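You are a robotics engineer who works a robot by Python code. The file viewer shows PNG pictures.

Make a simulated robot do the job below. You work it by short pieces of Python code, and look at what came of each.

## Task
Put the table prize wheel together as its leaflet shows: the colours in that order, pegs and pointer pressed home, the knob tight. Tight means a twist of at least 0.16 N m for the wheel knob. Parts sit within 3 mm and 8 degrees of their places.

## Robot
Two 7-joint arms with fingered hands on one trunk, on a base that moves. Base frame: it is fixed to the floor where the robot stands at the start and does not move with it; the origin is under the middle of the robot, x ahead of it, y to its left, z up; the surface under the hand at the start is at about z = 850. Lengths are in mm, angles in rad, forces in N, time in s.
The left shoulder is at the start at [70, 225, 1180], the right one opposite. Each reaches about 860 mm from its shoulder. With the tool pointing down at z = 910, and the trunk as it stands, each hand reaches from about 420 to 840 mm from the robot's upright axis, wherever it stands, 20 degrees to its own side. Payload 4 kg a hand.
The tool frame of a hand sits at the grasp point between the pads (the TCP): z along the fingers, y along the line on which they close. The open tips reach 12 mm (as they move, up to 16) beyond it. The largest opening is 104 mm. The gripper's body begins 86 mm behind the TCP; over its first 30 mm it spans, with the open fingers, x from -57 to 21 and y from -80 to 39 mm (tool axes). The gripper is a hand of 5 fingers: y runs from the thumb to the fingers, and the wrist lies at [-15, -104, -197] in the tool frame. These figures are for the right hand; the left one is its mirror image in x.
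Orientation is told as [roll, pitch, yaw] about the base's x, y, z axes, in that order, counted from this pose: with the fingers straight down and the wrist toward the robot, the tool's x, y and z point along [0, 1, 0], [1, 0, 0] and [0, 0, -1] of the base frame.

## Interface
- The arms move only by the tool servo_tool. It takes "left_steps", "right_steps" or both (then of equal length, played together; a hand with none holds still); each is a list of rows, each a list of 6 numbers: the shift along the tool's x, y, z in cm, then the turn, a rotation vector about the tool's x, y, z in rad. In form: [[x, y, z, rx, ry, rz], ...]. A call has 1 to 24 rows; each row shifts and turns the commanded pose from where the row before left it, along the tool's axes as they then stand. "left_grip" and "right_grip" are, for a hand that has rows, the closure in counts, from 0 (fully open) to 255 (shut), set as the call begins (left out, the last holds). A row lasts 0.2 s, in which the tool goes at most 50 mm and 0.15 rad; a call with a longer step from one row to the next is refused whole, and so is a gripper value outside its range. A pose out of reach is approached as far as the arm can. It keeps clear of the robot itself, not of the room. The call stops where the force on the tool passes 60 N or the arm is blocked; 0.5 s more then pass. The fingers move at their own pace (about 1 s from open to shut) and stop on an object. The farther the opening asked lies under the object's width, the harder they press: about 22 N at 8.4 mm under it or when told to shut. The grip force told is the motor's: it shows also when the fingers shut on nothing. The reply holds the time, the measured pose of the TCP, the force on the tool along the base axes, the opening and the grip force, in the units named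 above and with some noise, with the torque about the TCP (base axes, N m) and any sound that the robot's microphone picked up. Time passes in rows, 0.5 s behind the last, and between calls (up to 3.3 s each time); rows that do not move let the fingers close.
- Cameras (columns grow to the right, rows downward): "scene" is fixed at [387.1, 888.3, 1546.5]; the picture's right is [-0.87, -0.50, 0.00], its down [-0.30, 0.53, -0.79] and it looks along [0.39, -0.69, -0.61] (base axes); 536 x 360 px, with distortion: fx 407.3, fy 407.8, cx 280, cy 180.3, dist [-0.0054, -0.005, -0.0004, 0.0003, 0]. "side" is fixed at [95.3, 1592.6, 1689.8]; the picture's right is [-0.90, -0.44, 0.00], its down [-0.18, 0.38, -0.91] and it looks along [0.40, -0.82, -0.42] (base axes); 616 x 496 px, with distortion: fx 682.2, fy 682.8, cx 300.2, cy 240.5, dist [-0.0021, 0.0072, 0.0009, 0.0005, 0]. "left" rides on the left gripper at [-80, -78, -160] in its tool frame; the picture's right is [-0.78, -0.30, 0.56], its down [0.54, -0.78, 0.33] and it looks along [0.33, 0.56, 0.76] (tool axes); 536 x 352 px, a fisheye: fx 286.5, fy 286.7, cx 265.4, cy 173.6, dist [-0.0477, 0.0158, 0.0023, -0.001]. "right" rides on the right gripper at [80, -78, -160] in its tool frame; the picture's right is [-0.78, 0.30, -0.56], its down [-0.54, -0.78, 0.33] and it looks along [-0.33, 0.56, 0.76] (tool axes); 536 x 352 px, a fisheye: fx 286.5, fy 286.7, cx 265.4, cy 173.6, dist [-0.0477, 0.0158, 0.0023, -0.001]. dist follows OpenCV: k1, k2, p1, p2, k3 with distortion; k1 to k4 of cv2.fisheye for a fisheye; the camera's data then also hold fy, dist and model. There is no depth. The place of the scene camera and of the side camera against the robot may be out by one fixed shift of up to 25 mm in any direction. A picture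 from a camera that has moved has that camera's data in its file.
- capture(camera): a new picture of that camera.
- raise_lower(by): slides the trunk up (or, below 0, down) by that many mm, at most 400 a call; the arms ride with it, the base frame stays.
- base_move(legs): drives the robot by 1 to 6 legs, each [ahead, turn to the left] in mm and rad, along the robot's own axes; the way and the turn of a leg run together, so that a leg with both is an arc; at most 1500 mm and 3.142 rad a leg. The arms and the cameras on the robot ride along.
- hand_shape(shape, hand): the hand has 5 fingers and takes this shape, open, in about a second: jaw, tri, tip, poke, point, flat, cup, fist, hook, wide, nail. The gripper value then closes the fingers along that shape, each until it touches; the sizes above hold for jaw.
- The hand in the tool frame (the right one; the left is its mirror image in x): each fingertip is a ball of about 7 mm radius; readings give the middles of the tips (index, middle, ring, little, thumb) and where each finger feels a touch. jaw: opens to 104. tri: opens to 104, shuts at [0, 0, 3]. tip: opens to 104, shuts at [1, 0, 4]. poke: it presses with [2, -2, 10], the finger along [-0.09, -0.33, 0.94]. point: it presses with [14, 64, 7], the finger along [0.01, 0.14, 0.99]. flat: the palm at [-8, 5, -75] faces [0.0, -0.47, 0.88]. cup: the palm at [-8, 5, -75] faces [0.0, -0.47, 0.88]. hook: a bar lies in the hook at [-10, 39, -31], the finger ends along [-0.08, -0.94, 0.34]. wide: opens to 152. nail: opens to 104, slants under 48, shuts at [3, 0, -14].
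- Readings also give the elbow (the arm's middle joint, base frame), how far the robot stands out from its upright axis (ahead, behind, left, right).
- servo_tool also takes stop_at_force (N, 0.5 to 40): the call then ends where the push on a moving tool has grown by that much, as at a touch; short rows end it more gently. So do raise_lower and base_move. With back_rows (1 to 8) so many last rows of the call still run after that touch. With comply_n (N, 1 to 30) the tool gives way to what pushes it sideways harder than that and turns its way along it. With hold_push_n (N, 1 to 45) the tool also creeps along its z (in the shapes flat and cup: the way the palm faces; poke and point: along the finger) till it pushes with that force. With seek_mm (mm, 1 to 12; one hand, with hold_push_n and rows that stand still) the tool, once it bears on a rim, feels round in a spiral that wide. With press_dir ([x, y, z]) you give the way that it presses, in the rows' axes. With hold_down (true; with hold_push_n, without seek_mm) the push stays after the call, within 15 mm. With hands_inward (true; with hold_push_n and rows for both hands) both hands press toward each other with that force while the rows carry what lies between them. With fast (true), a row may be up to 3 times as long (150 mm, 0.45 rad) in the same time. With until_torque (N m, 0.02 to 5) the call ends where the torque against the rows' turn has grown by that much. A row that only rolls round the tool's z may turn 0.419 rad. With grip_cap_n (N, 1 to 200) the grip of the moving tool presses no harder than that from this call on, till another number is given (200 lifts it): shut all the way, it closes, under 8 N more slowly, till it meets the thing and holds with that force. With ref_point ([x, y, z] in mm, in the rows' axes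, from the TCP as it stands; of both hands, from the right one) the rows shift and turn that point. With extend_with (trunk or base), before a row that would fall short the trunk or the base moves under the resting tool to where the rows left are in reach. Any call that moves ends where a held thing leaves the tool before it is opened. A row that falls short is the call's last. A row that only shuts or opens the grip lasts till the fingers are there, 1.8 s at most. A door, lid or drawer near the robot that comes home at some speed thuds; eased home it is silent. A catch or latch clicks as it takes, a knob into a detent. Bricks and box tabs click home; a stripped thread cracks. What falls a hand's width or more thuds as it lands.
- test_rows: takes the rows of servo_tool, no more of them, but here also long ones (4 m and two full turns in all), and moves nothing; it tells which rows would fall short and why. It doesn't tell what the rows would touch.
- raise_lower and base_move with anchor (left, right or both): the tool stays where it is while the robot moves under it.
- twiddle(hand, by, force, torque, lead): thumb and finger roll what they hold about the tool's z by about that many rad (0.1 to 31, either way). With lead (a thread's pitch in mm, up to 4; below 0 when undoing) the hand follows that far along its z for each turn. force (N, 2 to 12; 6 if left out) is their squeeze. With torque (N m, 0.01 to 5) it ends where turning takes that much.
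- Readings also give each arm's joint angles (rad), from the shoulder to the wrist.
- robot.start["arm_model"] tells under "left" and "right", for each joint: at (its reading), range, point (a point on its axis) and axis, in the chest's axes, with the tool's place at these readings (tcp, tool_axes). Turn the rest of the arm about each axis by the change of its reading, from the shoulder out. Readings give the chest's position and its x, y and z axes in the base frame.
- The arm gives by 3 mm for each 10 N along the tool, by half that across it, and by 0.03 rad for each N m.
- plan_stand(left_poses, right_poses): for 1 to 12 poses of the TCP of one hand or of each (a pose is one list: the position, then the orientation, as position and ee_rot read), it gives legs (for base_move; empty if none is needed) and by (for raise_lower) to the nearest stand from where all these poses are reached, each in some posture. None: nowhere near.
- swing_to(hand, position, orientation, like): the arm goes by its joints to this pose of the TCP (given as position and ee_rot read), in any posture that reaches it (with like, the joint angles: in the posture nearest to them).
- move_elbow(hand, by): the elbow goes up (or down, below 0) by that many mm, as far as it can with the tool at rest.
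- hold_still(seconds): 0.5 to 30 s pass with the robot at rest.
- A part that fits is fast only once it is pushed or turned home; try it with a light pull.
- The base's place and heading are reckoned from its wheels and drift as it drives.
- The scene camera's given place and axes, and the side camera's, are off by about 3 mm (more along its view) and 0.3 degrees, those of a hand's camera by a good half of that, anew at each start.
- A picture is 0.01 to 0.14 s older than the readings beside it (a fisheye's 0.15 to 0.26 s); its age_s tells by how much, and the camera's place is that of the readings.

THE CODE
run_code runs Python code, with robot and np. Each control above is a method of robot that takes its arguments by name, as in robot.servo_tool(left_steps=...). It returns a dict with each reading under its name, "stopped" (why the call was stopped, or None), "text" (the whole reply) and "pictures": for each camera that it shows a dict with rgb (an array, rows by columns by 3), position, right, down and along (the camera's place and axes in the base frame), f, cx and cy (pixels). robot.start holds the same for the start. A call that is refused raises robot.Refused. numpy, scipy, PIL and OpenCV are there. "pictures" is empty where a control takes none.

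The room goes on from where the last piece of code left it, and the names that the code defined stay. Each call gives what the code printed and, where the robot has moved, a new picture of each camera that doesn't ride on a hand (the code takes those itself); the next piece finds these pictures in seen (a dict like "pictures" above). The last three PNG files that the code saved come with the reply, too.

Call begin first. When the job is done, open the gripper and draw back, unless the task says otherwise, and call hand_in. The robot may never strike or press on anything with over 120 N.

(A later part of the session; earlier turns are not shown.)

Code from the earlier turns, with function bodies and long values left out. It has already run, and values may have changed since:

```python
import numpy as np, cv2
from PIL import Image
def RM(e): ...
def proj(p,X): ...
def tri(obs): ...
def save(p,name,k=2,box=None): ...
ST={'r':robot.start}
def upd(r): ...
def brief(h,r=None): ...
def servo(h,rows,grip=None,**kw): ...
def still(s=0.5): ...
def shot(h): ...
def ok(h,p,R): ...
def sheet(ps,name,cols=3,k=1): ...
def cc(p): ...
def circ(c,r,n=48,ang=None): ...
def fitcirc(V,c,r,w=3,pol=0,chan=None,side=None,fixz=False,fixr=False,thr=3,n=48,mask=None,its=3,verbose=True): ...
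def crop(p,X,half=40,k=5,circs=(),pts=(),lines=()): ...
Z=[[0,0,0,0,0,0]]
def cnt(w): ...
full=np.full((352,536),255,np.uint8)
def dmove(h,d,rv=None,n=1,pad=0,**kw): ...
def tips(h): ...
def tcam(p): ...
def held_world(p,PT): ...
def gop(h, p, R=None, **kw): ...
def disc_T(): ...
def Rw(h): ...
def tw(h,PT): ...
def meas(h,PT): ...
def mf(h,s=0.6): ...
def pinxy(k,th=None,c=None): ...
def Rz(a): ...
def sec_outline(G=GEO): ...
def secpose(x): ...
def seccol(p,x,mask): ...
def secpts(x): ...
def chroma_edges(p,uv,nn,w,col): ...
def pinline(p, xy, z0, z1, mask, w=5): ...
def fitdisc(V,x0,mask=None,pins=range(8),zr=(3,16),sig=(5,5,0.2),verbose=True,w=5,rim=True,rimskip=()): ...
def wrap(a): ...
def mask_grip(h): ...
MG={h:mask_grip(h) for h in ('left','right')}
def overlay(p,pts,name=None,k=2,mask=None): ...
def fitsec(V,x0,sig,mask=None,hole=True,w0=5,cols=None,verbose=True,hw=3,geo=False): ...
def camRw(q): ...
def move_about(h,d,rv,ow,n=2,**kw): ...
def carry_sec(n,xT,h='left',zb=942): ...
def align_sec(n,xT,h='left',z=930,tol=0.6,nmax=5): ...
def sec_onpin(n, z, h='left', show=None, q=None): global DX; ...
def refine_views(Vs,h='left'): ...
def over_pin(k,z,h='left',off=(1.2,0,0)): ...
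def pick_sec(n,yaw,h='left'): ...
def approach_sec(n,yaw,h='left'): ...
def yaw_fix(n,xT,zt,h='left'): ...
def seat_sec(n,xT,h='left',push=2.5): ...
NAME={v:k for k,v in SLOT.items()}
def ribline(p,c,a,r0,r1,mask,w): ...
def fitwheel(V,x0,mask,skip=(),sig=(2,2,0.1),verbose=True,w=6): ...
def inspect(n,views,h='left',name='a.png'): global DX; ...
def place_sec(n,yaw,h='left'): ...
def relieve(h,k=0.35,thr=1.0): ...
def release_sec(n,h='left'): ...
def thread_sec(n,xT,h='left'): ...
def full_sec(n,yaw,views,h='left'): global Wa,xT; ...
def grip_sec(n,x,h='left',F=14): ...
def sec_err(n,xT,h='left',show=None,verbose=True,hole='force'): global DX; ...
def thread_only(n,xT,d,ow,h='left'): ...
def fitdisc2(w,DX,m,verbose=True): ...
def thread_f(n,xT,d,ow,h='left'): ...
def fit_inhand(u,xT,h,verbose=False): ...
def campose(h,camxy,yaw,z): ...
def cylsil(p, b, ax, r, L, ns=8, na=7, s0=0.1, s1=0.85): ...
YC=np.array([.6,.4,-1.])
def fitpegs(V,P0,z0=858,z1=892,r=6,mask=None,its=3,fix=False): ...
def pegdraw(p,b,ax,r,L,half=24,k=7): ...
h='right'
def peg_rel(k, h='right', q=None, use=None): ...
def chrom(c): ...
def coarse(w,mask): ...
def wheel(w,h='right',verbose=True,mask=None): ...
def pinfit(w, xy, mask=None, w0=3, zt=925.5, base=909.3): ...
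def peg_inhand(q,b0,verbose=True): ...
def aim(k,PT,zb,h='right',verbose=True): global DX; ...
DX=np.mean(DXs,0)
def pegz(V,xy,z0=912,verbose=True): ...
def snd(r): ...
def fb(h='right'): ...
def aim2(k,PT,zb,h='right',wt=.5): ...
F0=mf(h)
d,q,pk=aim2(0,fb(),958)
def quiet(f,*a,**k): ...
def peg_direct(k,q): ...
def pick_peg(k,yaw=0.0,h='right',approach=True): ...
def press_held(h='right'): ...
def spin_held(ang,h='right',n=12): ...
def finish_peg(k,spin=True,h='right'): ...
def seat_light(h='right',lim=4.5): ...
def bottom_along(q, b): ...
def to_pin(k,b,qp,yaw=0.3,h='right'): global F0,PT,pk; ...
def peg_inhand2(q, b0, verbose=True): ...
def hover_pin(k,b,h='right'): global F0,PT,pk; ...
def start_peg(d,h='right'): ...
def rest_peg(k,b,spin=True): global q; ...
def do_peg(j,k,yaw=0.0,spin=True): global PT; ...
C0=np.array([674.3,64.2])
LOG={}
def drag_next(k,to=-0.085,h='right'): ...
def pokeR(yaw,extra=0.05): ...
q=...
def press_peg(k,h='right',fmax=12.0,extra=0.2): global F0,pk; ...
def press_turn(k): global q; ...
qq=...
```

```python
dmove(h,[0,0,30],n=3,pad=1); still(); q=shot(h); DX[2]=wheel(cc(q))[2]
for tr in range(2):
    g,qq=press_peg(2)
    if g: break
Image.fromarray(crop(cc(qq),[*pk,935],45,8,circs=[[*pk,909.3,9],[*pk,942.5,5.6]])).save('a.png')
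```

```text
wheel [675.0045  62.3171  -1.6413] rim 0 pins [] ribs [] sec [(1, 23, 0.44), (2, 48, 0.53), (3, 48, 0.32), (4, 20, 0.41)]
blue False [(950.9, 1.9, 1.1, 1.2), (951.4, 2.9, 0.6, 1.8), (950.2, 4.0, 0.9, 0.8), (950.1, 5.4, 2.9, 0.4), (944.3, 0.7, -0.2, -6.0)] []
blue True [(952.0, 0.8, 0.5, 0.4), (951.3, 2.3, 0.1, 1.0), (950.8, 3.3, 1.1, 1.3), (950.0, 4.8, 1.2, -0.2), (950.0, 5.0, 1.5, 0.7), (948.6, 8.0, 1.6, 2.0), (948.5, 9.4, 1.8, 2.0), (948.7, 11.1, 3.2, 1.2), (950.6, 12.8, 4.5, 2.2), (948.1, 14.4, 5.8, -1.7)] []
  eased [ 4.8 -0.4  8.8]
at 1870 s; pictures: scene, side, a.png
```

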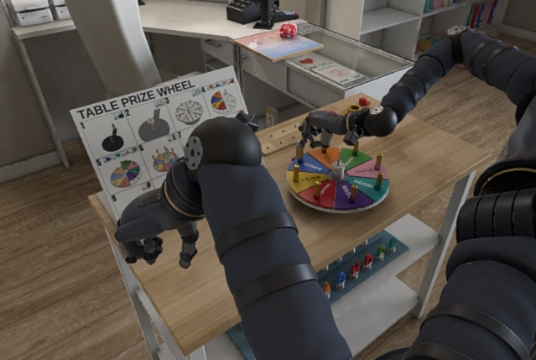

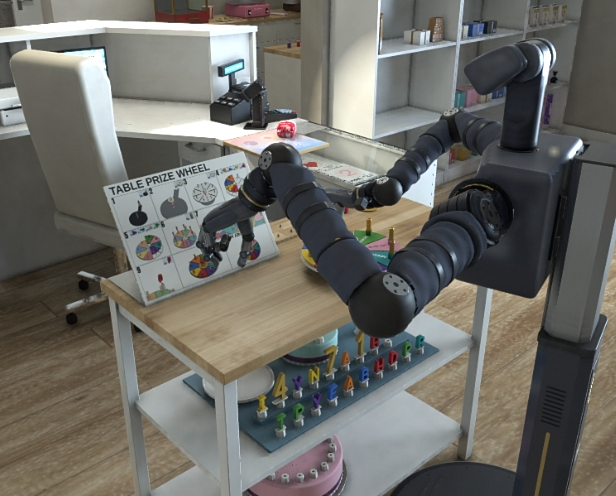

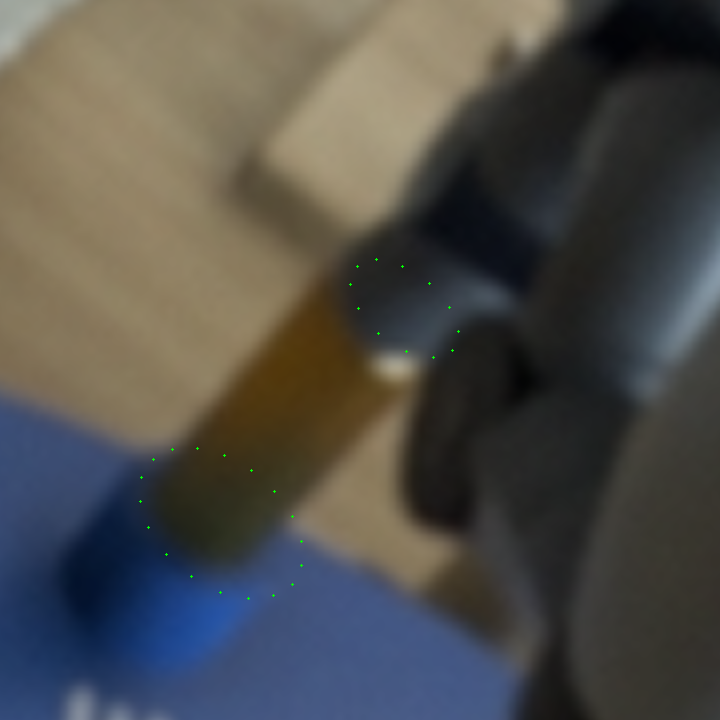

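```python
dmove(h,[0,0,40],n=3,pad=1); gop(h,[740,0,1030],[0,0,0.0]); upd(robot.hand_shape(shape='tri',hand=h)); still(1.5); servo(h,Z*5,cnt(30),grip_cap_n=10); still()
Va=[]
for p,yaw in [([790,-30,985],0.9),([700,-100,975],1.5),([660,-90,975],0.7),([640,-60,985],0.1),([770,-60,975],1.7)]:
    o,t=ok(h,p,RM([0,0,yaw])); print(o)
    if o: gop(h,p,[0,0,yaw]); Va.append(shot(h))
Wa=refine_views(Va,h); dx=fitwheel(Wa,wheel(Wa[0]),MG[h]); DX=dx.copy()
for k in range(8):
    pk=pinxy(k,dx[2],dx[:2]); print(NAME[k],end=' '); pegz(Wa,pk,910.5)
sheet([overlay(w,np.concatenate([circ([*pinxy(k,dx[2],dx[:2]),942.3],5.6,10)[0] for k in range(8)]),None,1.6) for w in Wa],'a.png',2)
```

```text
True
True
True
True
True
wheel [673.6264  64.7372  -1.6213] rim 0 pins [] ribs [] sec [(0, 52, 1.0), (1, 52, 0.61), (2, 47, 0.2), (3, 49, 0.17), (4, 48, 0.22), (5, 23, 0.52), (7, 21, 0.29)]
wheel [673.942   65.1262  -1.6235] rim 0 pins [] ribs [] sec [(0, 52, 1.35), (1, 52, 0.51), (2, 46, 0.31), (3, 49, 0.27), (4, 48, 0.33), (5, 27, 0.31), (7, 21, 0.37), (0, 28, 0.39), (1, 12, 0.11), (2, 8, 0.3), (3, 39, 0.2), (4, 49, 0.83), (5, 52, 0.8), (6, 44, 0.54), (7, 27, 0.36), (0, 31, 0.32), (1, 31, 0.36), (2, 50, 0.45), (3, 52, 0.19), (4, 41, 0.39), (5, 47, 0.5), (6, 44, 0.59), (7, 30, 0.46), (0, 46, 0.58), (1, 48, 0.68), (2, 49, 0.36), (3, 49, 0.29), (4, 49, 0.39), (5, 31, 0.3), (6, 51, 0.92), (7, 52, 1.1), (0, 30, 0.37), (1, 24, 0.46), (2, 17, 0.15), (3, 40, 0.33), (4, 37, 0.43), (5, 50, 0.75), (6, 46, 0.44), (7, 41, 0.58)]
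green peg [667.43 -47.15 910.81] off [-0.62 -0.43] n 113 0.52
orange peg [747.95 -18.5  911.7 ] off [-0.91 -0.37] n 77 0.31
blue peg [784.88  58.57 911.46] off [-0.91 -0.66] n 64 0.18
yellow peg [756.58 139.4  905.14] off [-0.62 -0.65] n 106 0.16
red peg [679.38 176.4  911.34] off [-0.46 -0.57] n 91 0.14
purple peg [598.53 148.62 910.61] off [-0.5   0.24] n 74 0.21
teal peg [561.54  71.44 910.11] off [-0.55  0.41] n 72 0.22
pink peg [590.02 -10.15 911.4 ] off [-0.67 -0.36] n 93 0.34
at 1890 s; pictures: scene, side, a.png
```

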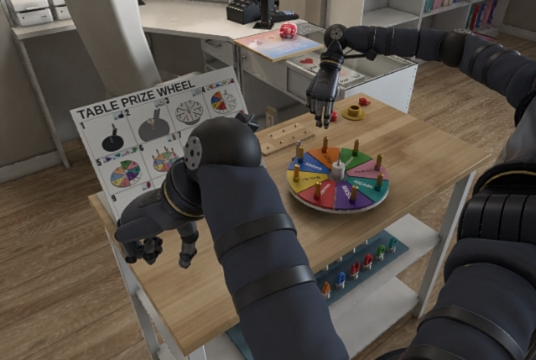

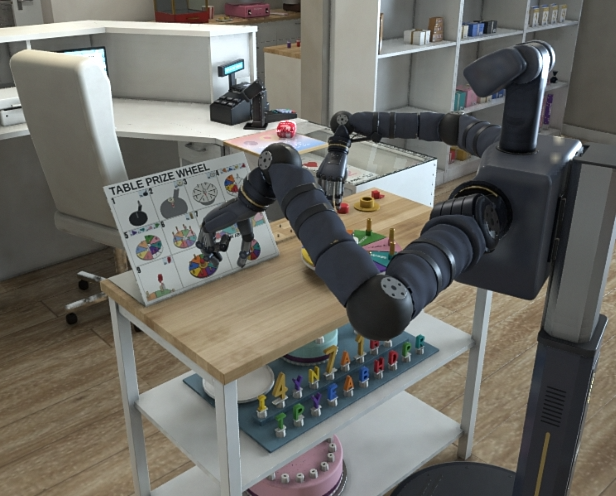

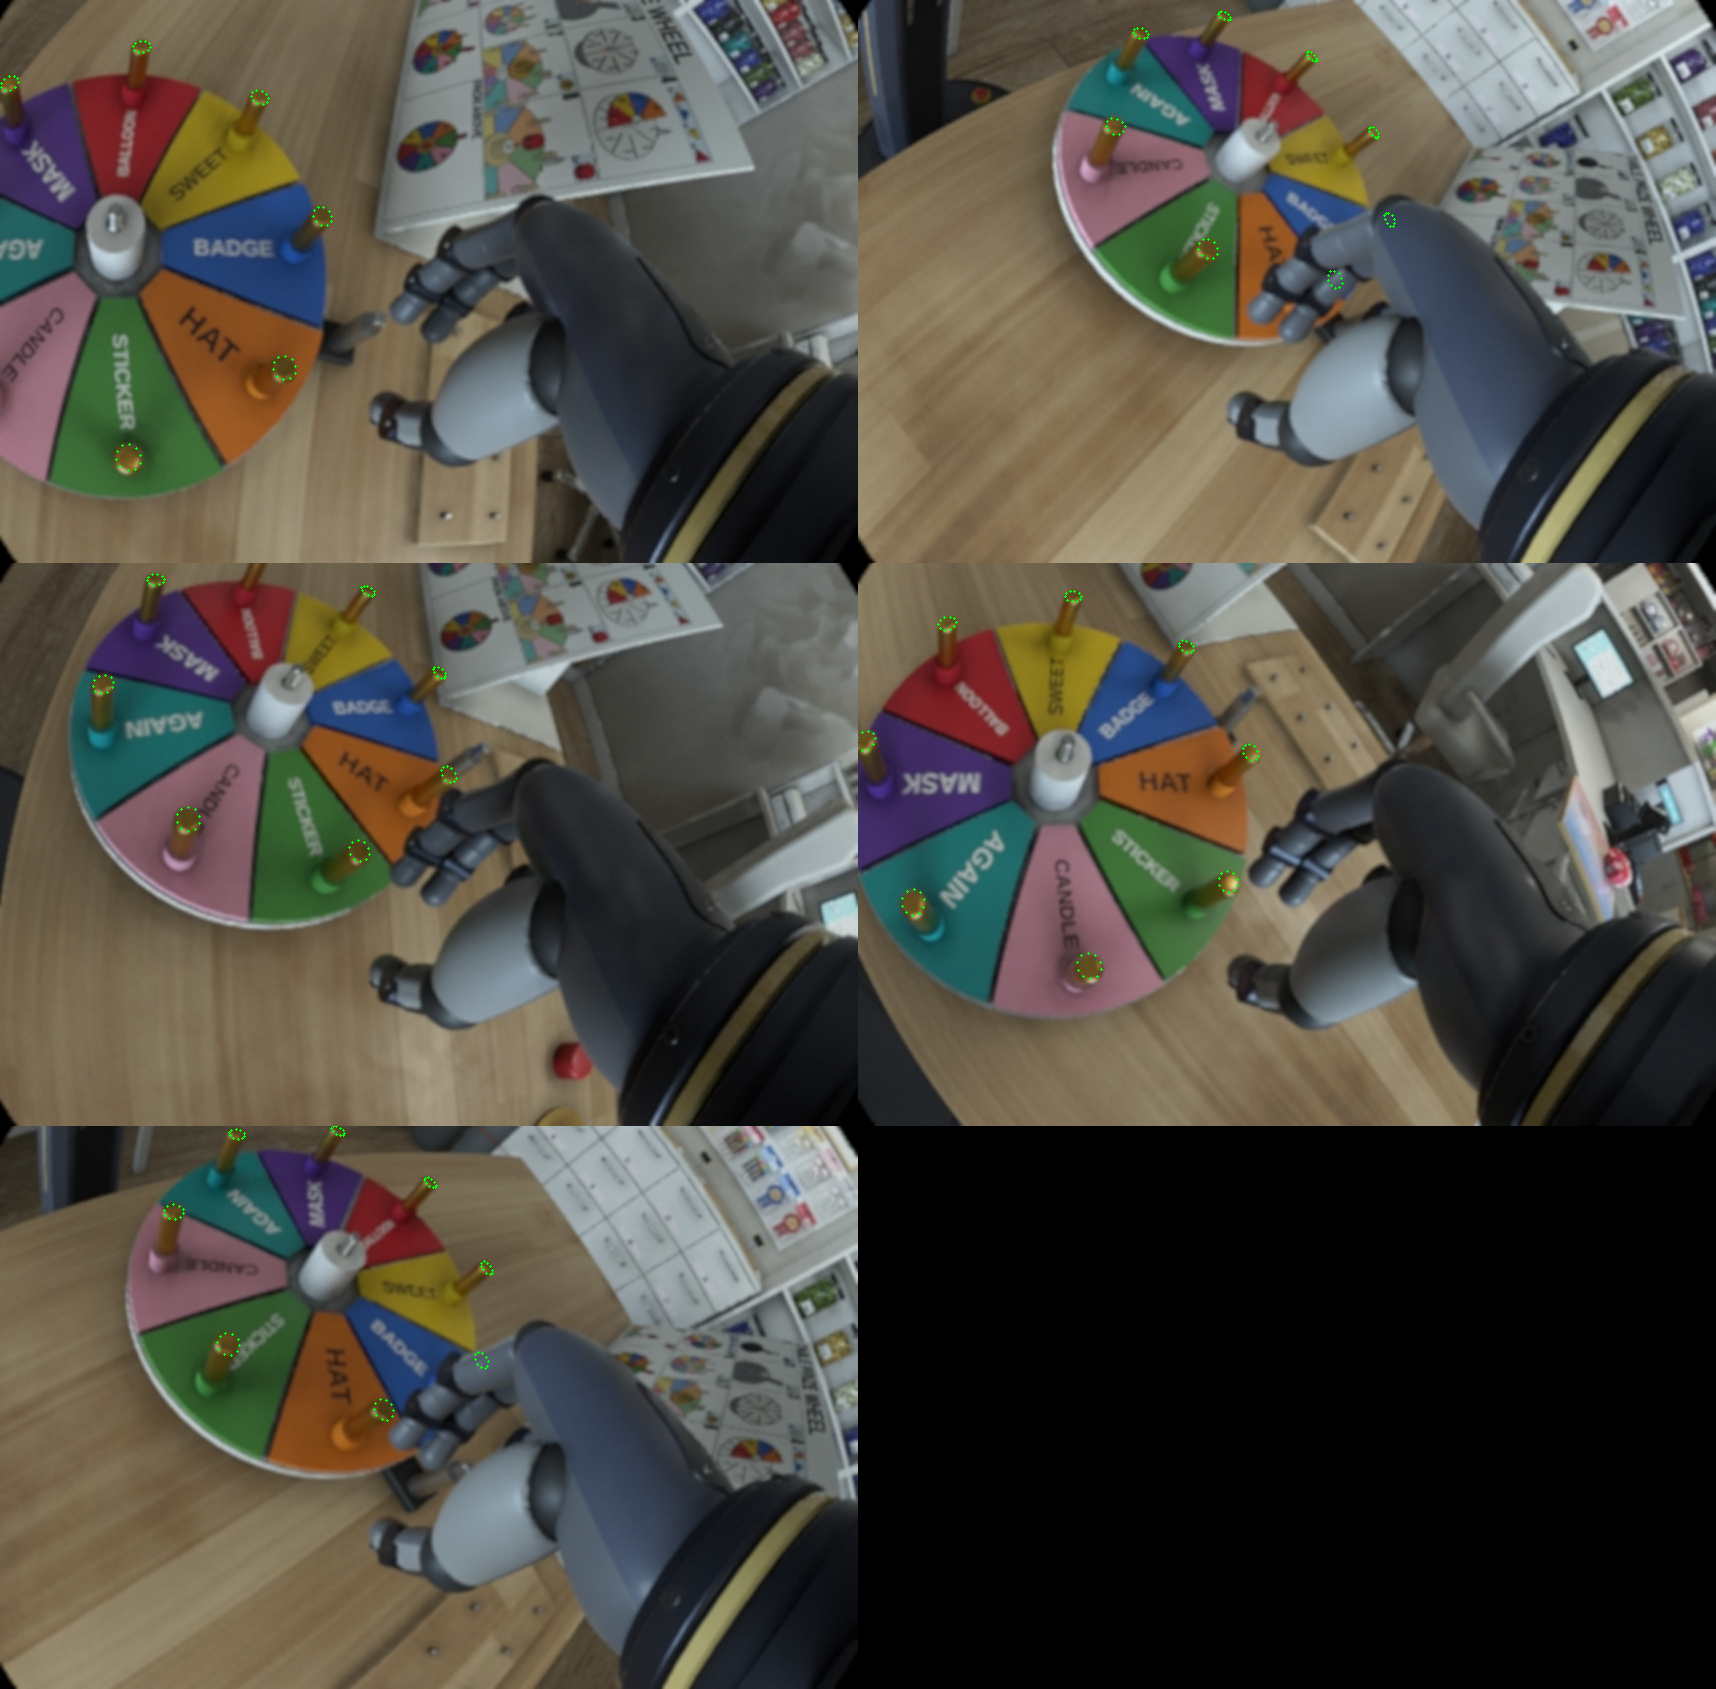

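```python
C0=np.array([673.9,64.6])
gop(h,[760,-200,1000],[0,0,0.6])
Vc=[]
for p,yaw in [([800,-330,960],0.3),([770,-400,950],0.0),([780,-450,945],0.6),([760,-440,945],-0.6),([740,-380,945],-1.2),([800,-380,950],1.3)]:
    o,t=ok(h,p,RM([0,0,yaw])); print(o)
    if o: gop(h,p,[0,0,yaw]); Vc.append(shot(h))
Wc=refine_views(Vc,h); sheet(Vc,'a.png',2,1.6)
```

```text
True
True
False
True
True
False
at 1900 s; pictures: scene, side, a.png
```

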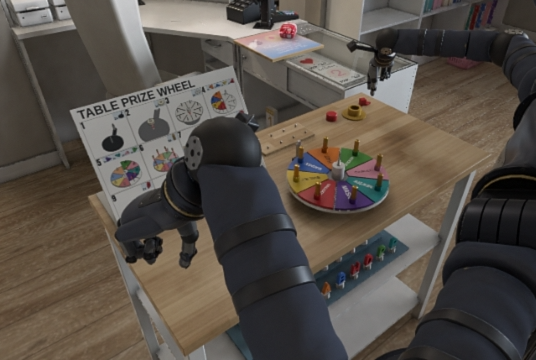

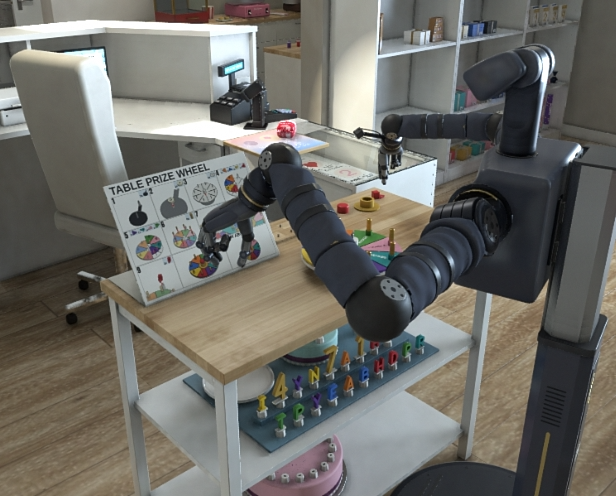

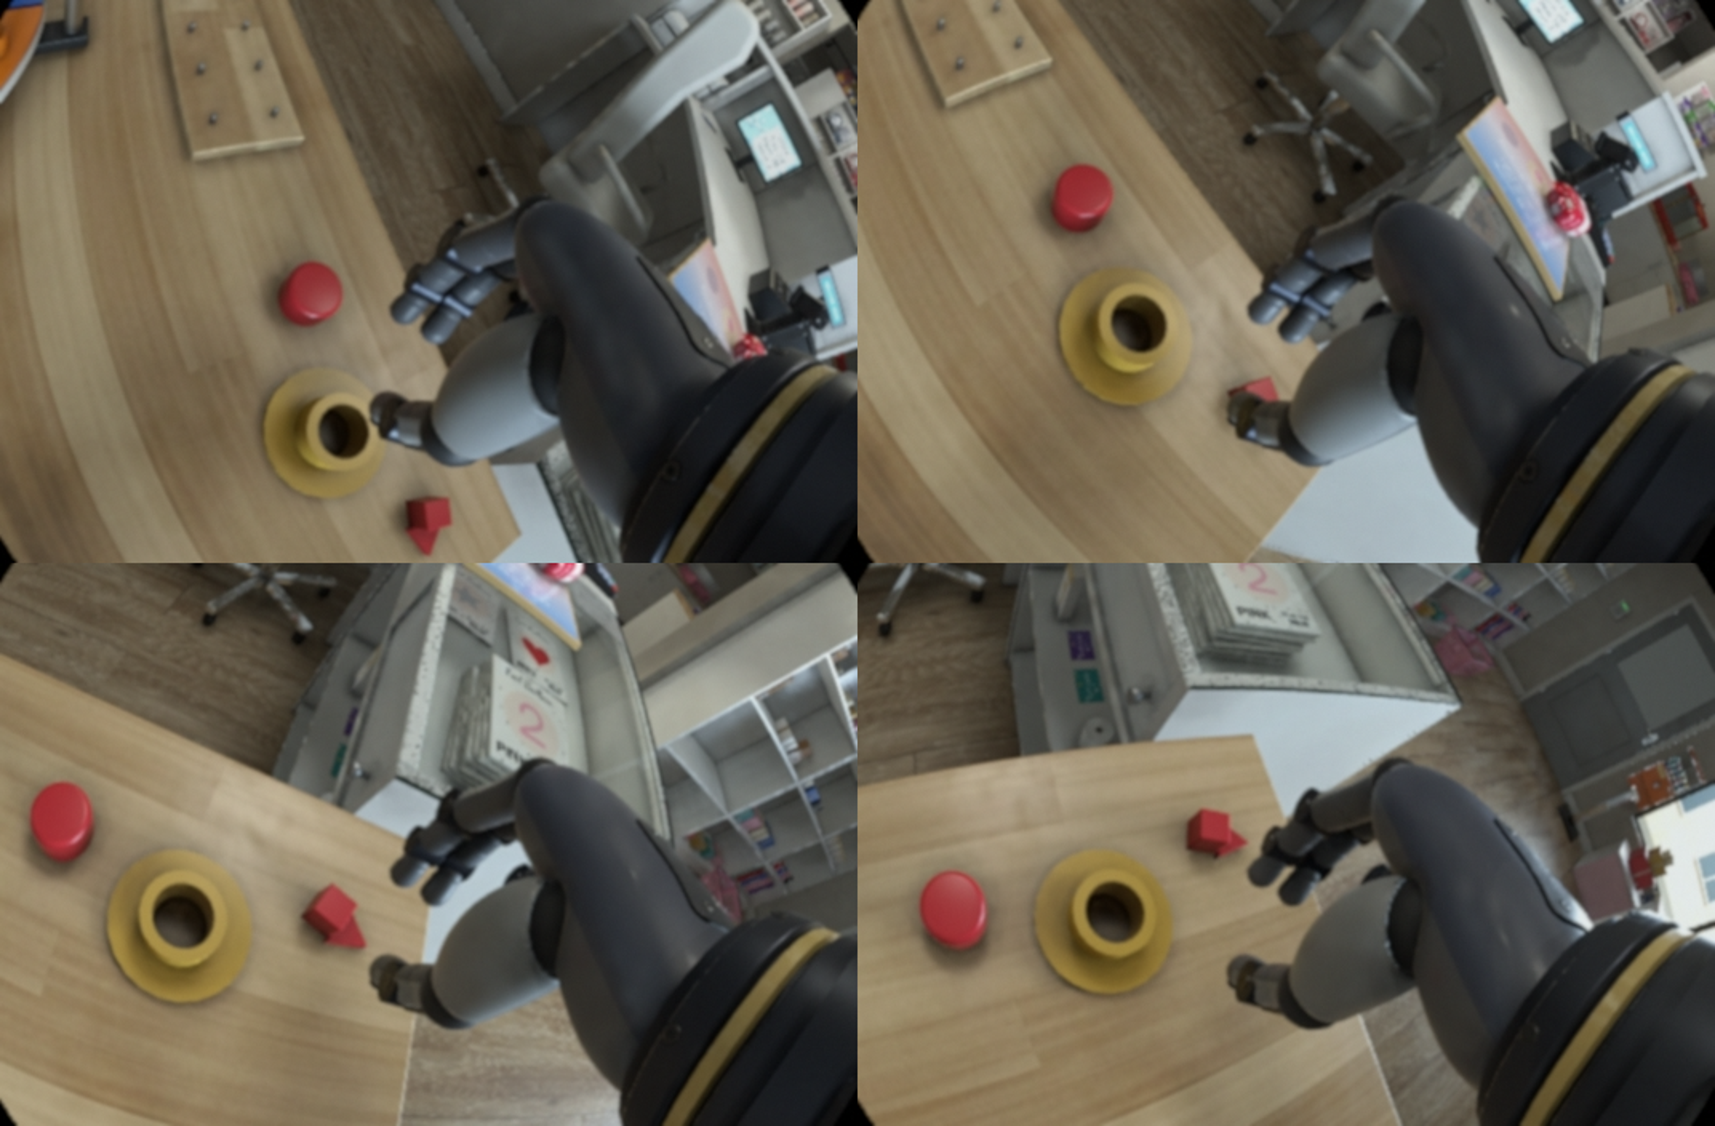

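```python
S=lambda i,x,y:(Wc[i],(np.array([x,y])-[858*(i%2),563*(i//2)])/1.6)
T,e=tri([S(0,342,431),S(1,1138,323),S(2,182,915),S(3,1115,911)]); print('cap top',T,e)
K,e=tri([S(0,317,290),S(1,1086,189),S(2,60,816),S(3,952,904)]); print('knob top',K,e)
CI=fitcirc(Wc,T,16.5,pol=1,mask=MG[h],w=4)
CO=fitcirc(Wc,CI[:3],22,mask=MG[h],w=3,side='far')
CF=fitcirc(Wc,[*CI[:2],853],40,mask=MG[h],w=5,chan=YC,pol=-1,side='far')
CF2=fitcirc(Wc,[*CI[:2],850],CF[3],mask=MG[h],w=3,chan=YC,pol=-1,side='near')
KT=fitcirc(Wc,K,17,mask=MG[h],w=5,chan=[1,-1,0],pol=-1,side='far')
KB=fitcirc(Wc,[*KT[:2],850],KT[3],mask=MG[h],w=5,chan=[1,-1,0],pol=-1,side='near')
sheet([crop(w,[*CI[:2],865],52,4.5,circs=[CI,CO,CF]) for w in Wc]+[crop(w,[*KT[:2],862],26,9,circs=[KT,KB]) for w in Wc]+[crop(w,[780,-425,860],26,9) for w in Wc],'a.png',4)
```

```text
cap top [ 783.76801627 -352.89211989  874.9536334 ] [array([0.1, 0.2]), array([ 0.3, -0.1]), array([ 0.2, -0. ]), array([-0.3,  0.6])]
knob top [ 839.3780639  -284.5743309   868.97960172] [array([-0.5,  0.2]), array([-0.3,  0.3]), array([ 0.2, -2.2]), array([0.7, 0.8])]
[ 783.66 -352.94  876.18   16.08] n 192 views 4 med 0.13
[ 783.77 -352.99  875.62   23.05] n 95 views 4 med 0.14
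[ 783.83 -353.01  851.43   41.95] n 127 views 4 med 0.16
[ 783.63 -353.28  850.12   42.08] n 58 views 4 med 0.15
[ 839.78 -284.08  867.63   18.51] n 107 views 4 med 0.14
[ 836.96 -284.16  848.37   16.56] n 86 views 4 med 0.24
at 1900 s; pictures: a.png
```

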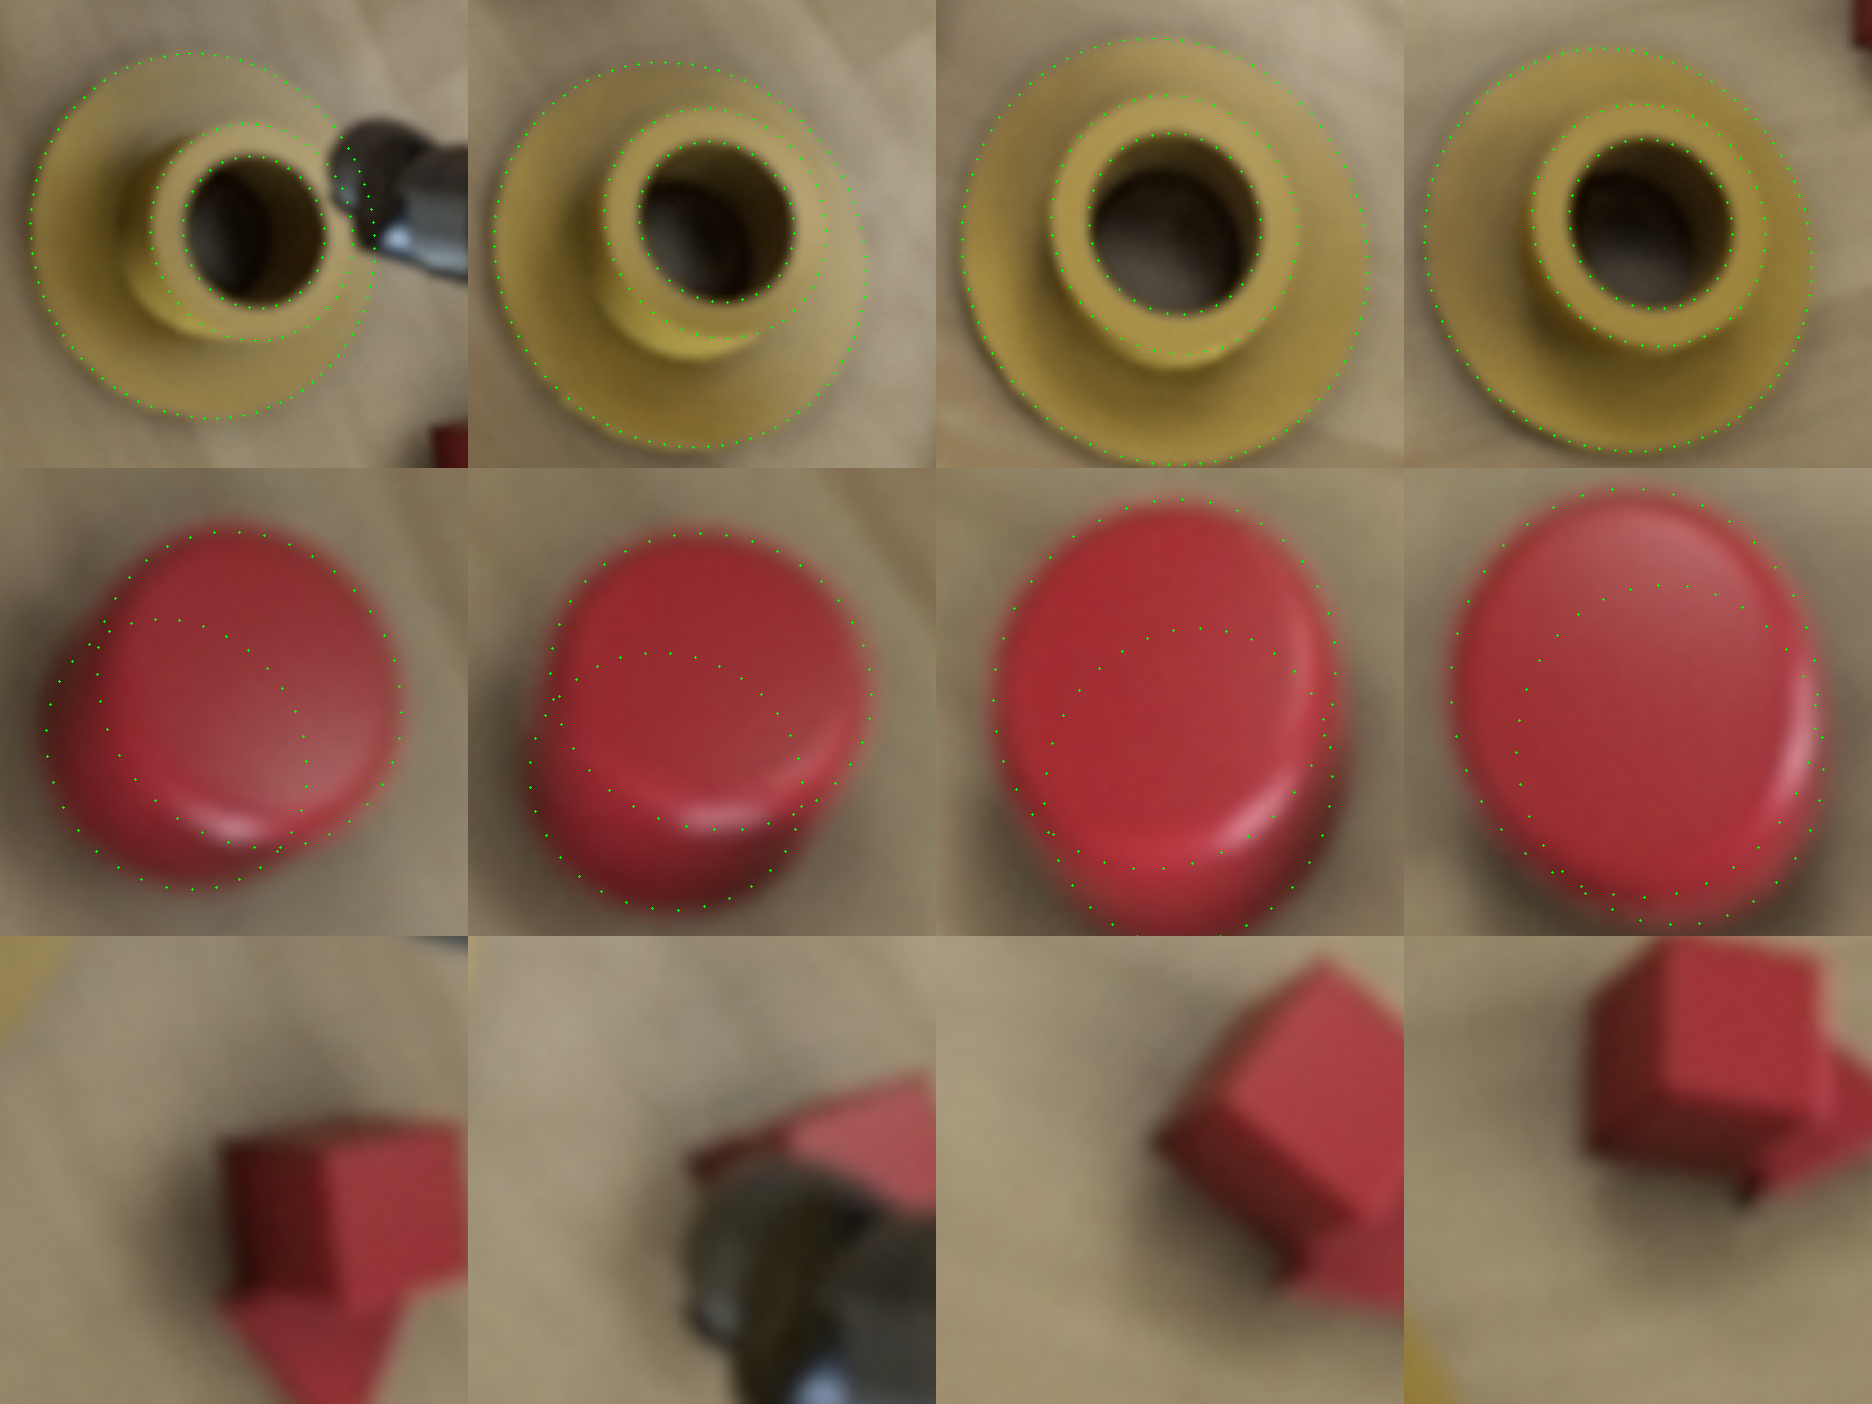

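```python
CAP=np.array([783.7,-353.0]); CH=25.9
gop(h,[*CAP,945],[0,0,-0.5],grip=cnt(66)); gop(h,[*CAP,900],[0,0,-0.5])
def capxy(q,xy,z=875.9):
    return fitcirc([cc(q)],[*xy,z],16.1,pol=1,fixz=True,fixr=True,mask=MB,w=4,verbose=False)[:2]
q=shot(h); MB=full.copy()
save(q,'a.png',2); tips(h)
overlay(cc(q),np.r_[circ([*CAP,875.9],16.1,30)[0],circ([*CAP,851.5],42,60)[0]],'a.png',2.5,MG[h]);
```

```text
tips [[9.7, 39.1, 3.3], [-9.2, 39.5, 4.4]] [0.0, -40.9, 3.0] touch None
at 1904 s; pictures: scene, side, a.png
```

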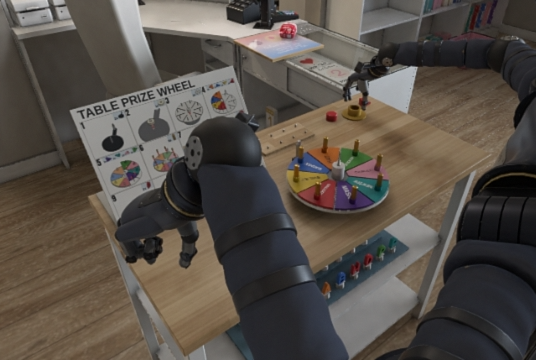

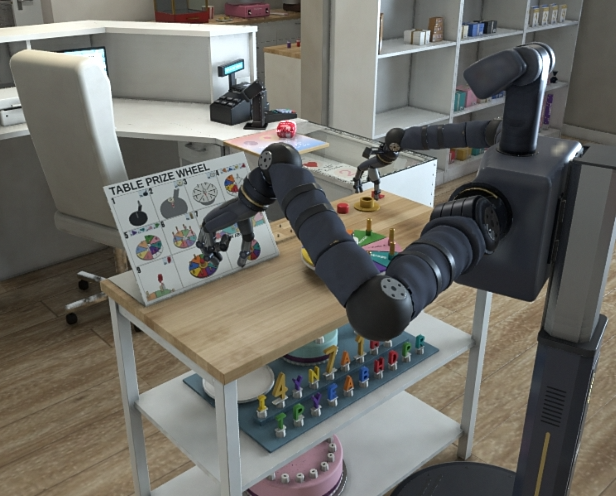

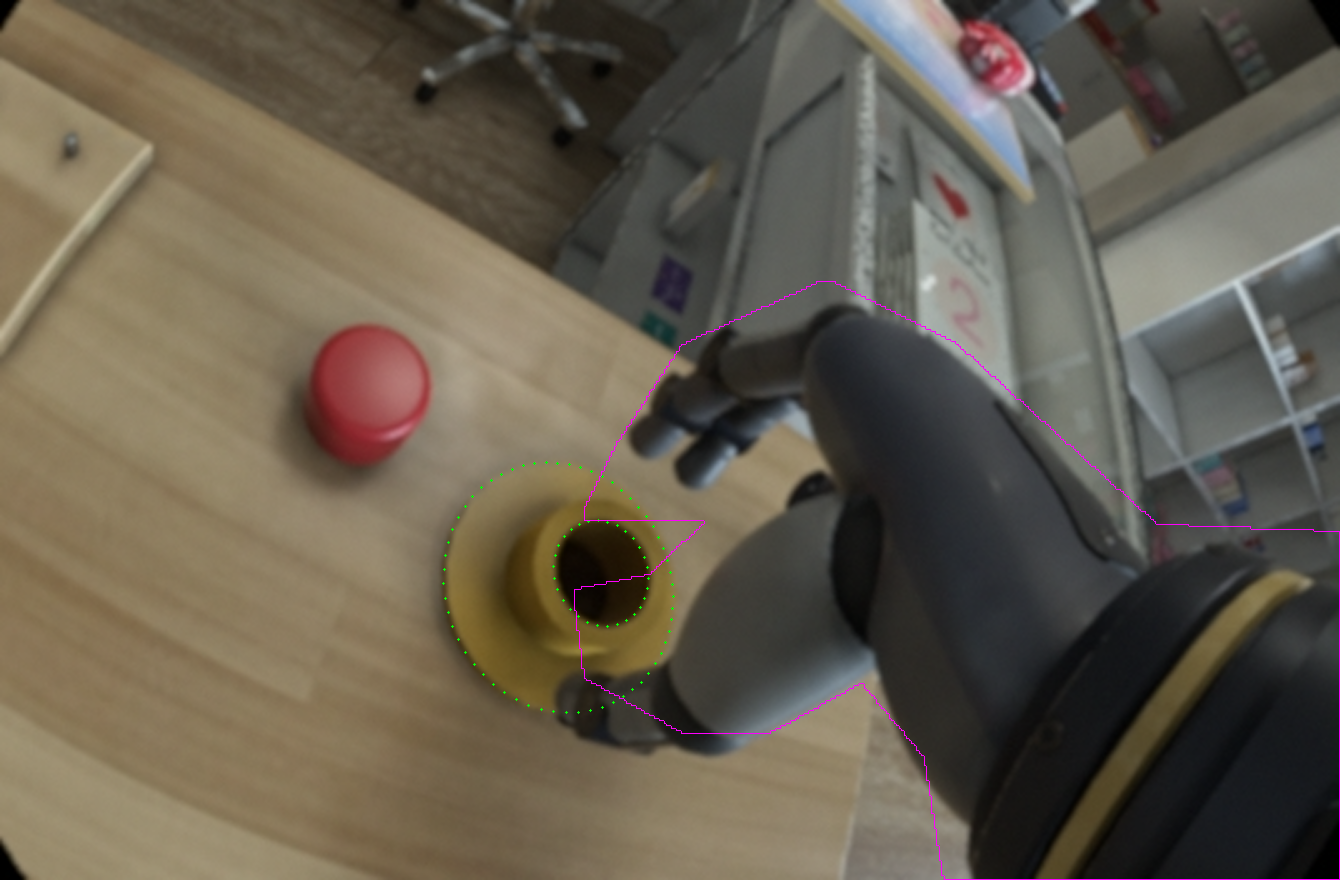

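```python
MB=full.copy(); cv2.ellipse(MB,(350,270),(78,70),0,0,360,0,-1); MB[:,330:]=0
for z in (871,870,870):
    q=shot(h); xy=capxy(q,CAP); t=held_world(q,[.3,0,0]); d=np.r_[xy-t[:2],z-t[2]]; print(d.round(1),xy.round(1))
    if np.linalg.norm(d[:2])<.6 and abs(d[2])<1.5: break
    r=dmove(h,d,n=3,pad=1,**(dict(stop_at_force=4) if d[2]<-10 else {})); assert not r['stopped']; still()
servo(h,Z*3,cnt(54),grip_cap_n=5); servo(h,Z*8,255,grip_cap_n=5); still(); tips(h); q2=shot(h); zs=np.mean([meas(h,[0,0,0])[2] for i in range(3)])
servo(h,Z*3,255,grip_cap_n=12); still(); tips(h); brief(h); q3=shot(h)
dmove(h,[0,0,10],n=2); dmove(h,[0,0,30],n=2,pad=1); still(); q4=shot(h); brief(h); tips(h)
CZ=850-zs; print('bottom in T',CZ)
sheet([crop(tcam(a),[0,0,CZ+12],70,4.5,circs=[[.3,0,CZ+25.9,16.1],[.3,0,CZ+1.5,42]]) for a in (q2,q3,q4)],'a.png',3)
```

```text
[  0.5  -0.5 -27.8] [ 783.8 -353.7]
[-0.8 -0.3 -1.8] [ 784.1 -354.3]
[-0.5  0.8  1.5] [ 783.3 -353.3]
tips [[9.3, 26.3, 4.3], [-9.2, 27.5, 4.1]] [-0.4, -27.9, 2.4] touch [[7.3, 21.2, 3.5], [-8.8, 20.7, 3.6], None, None, [-1.8, -23.5, 3.3]]
tips [[9.1, 25.0, 4.7], [-9.3, 26.4, 3.7]] [-1.2, -27.8, 3.0] touch [[6.9, 21.4, 4.1], [-7.8, 21.9, 3.6], None, None, [-0.4, -21.2, 2.8]]
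right t 1914.2 p [783.5, -352.1, 870.7] e [0.002, 0.005, -0.497] F [0.4, 0.5, -0.1] T [0.02, 0.02, -0.01] w 37.3 g 12.2 stop None
right t 1916.3 p [783.7, -353.0, 910.9] e [0.004, 0.005, -0.497] F [1.3, 0.0, -1.3] T [-0.03, -0.02, 0.03] w 37.3 g 12.1 stop None
tips [[9.1, 25.0, 4.7], [-9.3, 26.4, 3.7]] [-0.3, -27.2, 2.5] touch [[7.1, 21.3, 3.9], [-7.5, 21.8, 5.1], None, None, [-0.7, -21.8, 2.9]]
bottom in T -20.974100323687367
at 1916 s; pictures: scene, side, a.png
```

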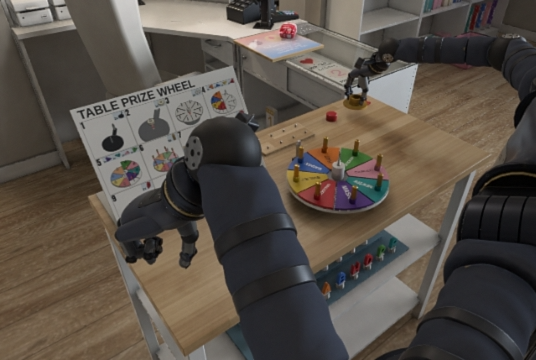

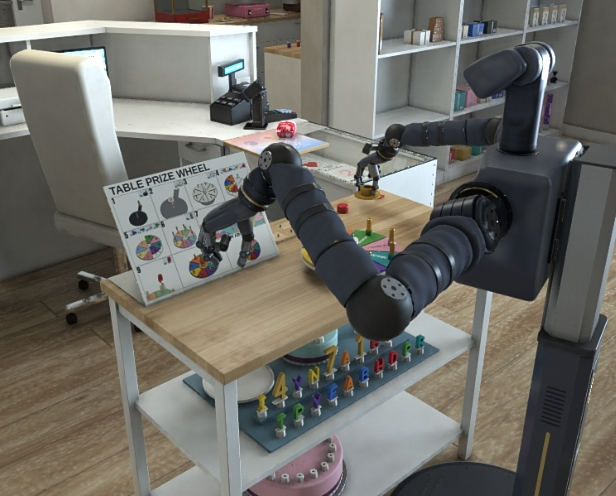

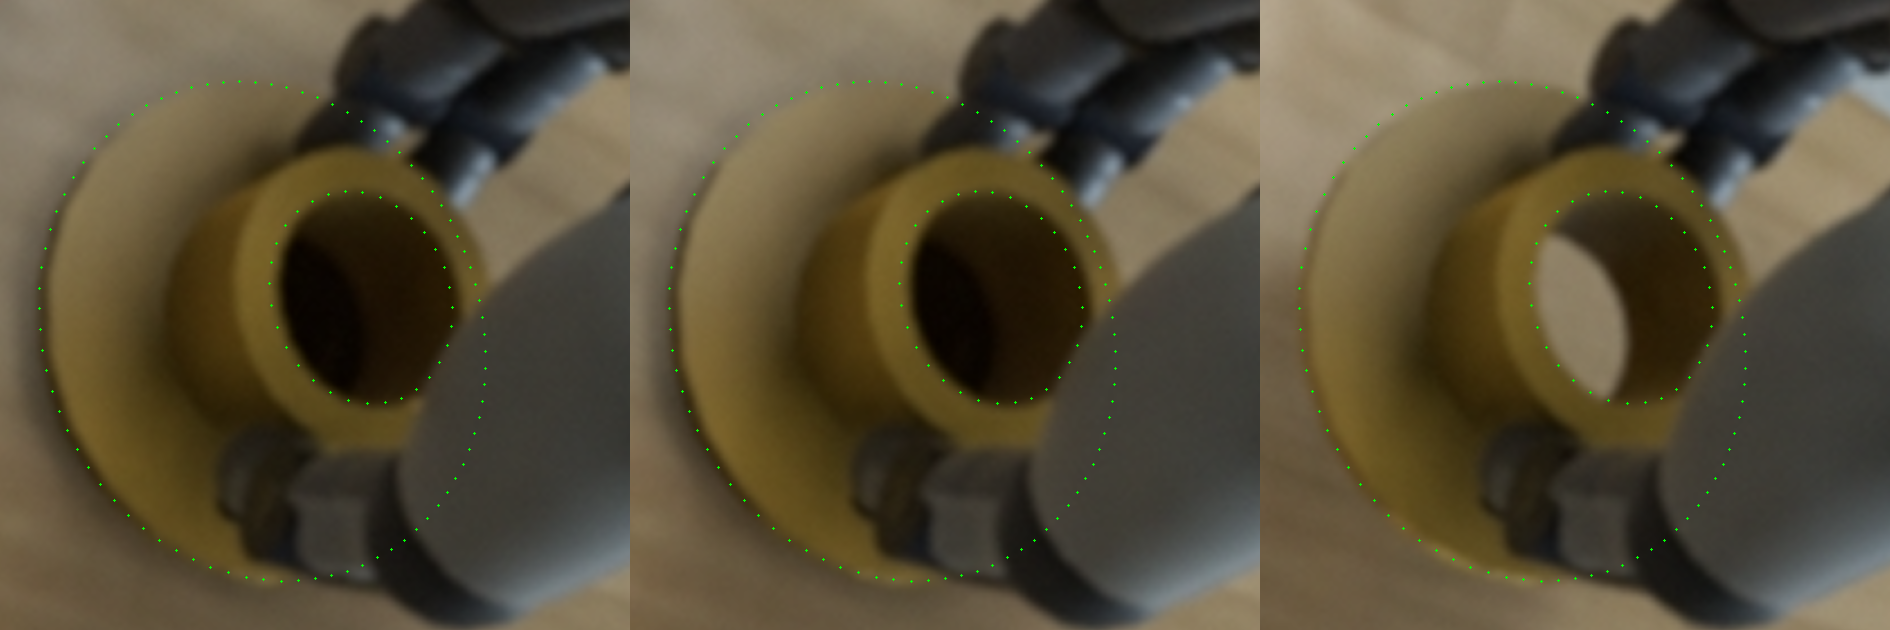

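```python
t4=tcam(q4); MB2=MB.copy(); cv2.circle(MB2,(247,255),26,0,-1); cv2.rectangle(MB2,(245,170),(330,203),0,-1)
A=fitcirc([t4],[.8,-.5,CZ+25.9],16.3,fixz=True,mask=MB2,w=3,n=72)
B=fitcirc([t4],[.8,-.5,CZ],42.05,fixz=True,fixr=True,mask=MB2,w=3,n=96,side='near',chan=YC,pol=-1)
B2=fitcirc([t4],[.8,-.5,CZ],42.05,fixz=True,fixr=True,mask=MB2,w=3,n=96,side='near',chan=[0,0,1],pol=1)
M3=np.zeros_like(full); cv2.fillConvexPoly(M3,np.round(proj(t4,circ([*A[:3]],15,40)[0])).astype(np.int32),255)
Cb=fitcirc([t4],[.8,-.5,CZ],16.5,fixz=True,fixr=True,mask=M3,w=3,n=120,side='far',pol=-1)
Image.fromarray(crop(t4,[0,0,CZ+12],66,8,circs=[A,B2,Cb])).save('a.png')
dmove(h,[0,0,100],n=3); gop(h,[720,-40,1012],[0,0,0.1]); Vh=[shot(h)]; gop(h,[C0[0]+20,C0[1]-25,1000],[0,0,0.1]); Vh.append(shot(h))
sheet(Vh,'b.png',2,1.7)
```

```text
[ 1.16 -1.14  4.93 16.31] n 34 views 1 med 0.18
[  0.1   -1.1  -20.97  42.05] n 35 views 1 med 0.25
[  0.68  -0.36 -20.97  42.05] n 37 views 1 med 0.4
[  0.52  -0.84 -20.97  16.5 ] n 39 views 1 med 0.05
at 1921 s; pictures: scene, side, a.png, b.png
```

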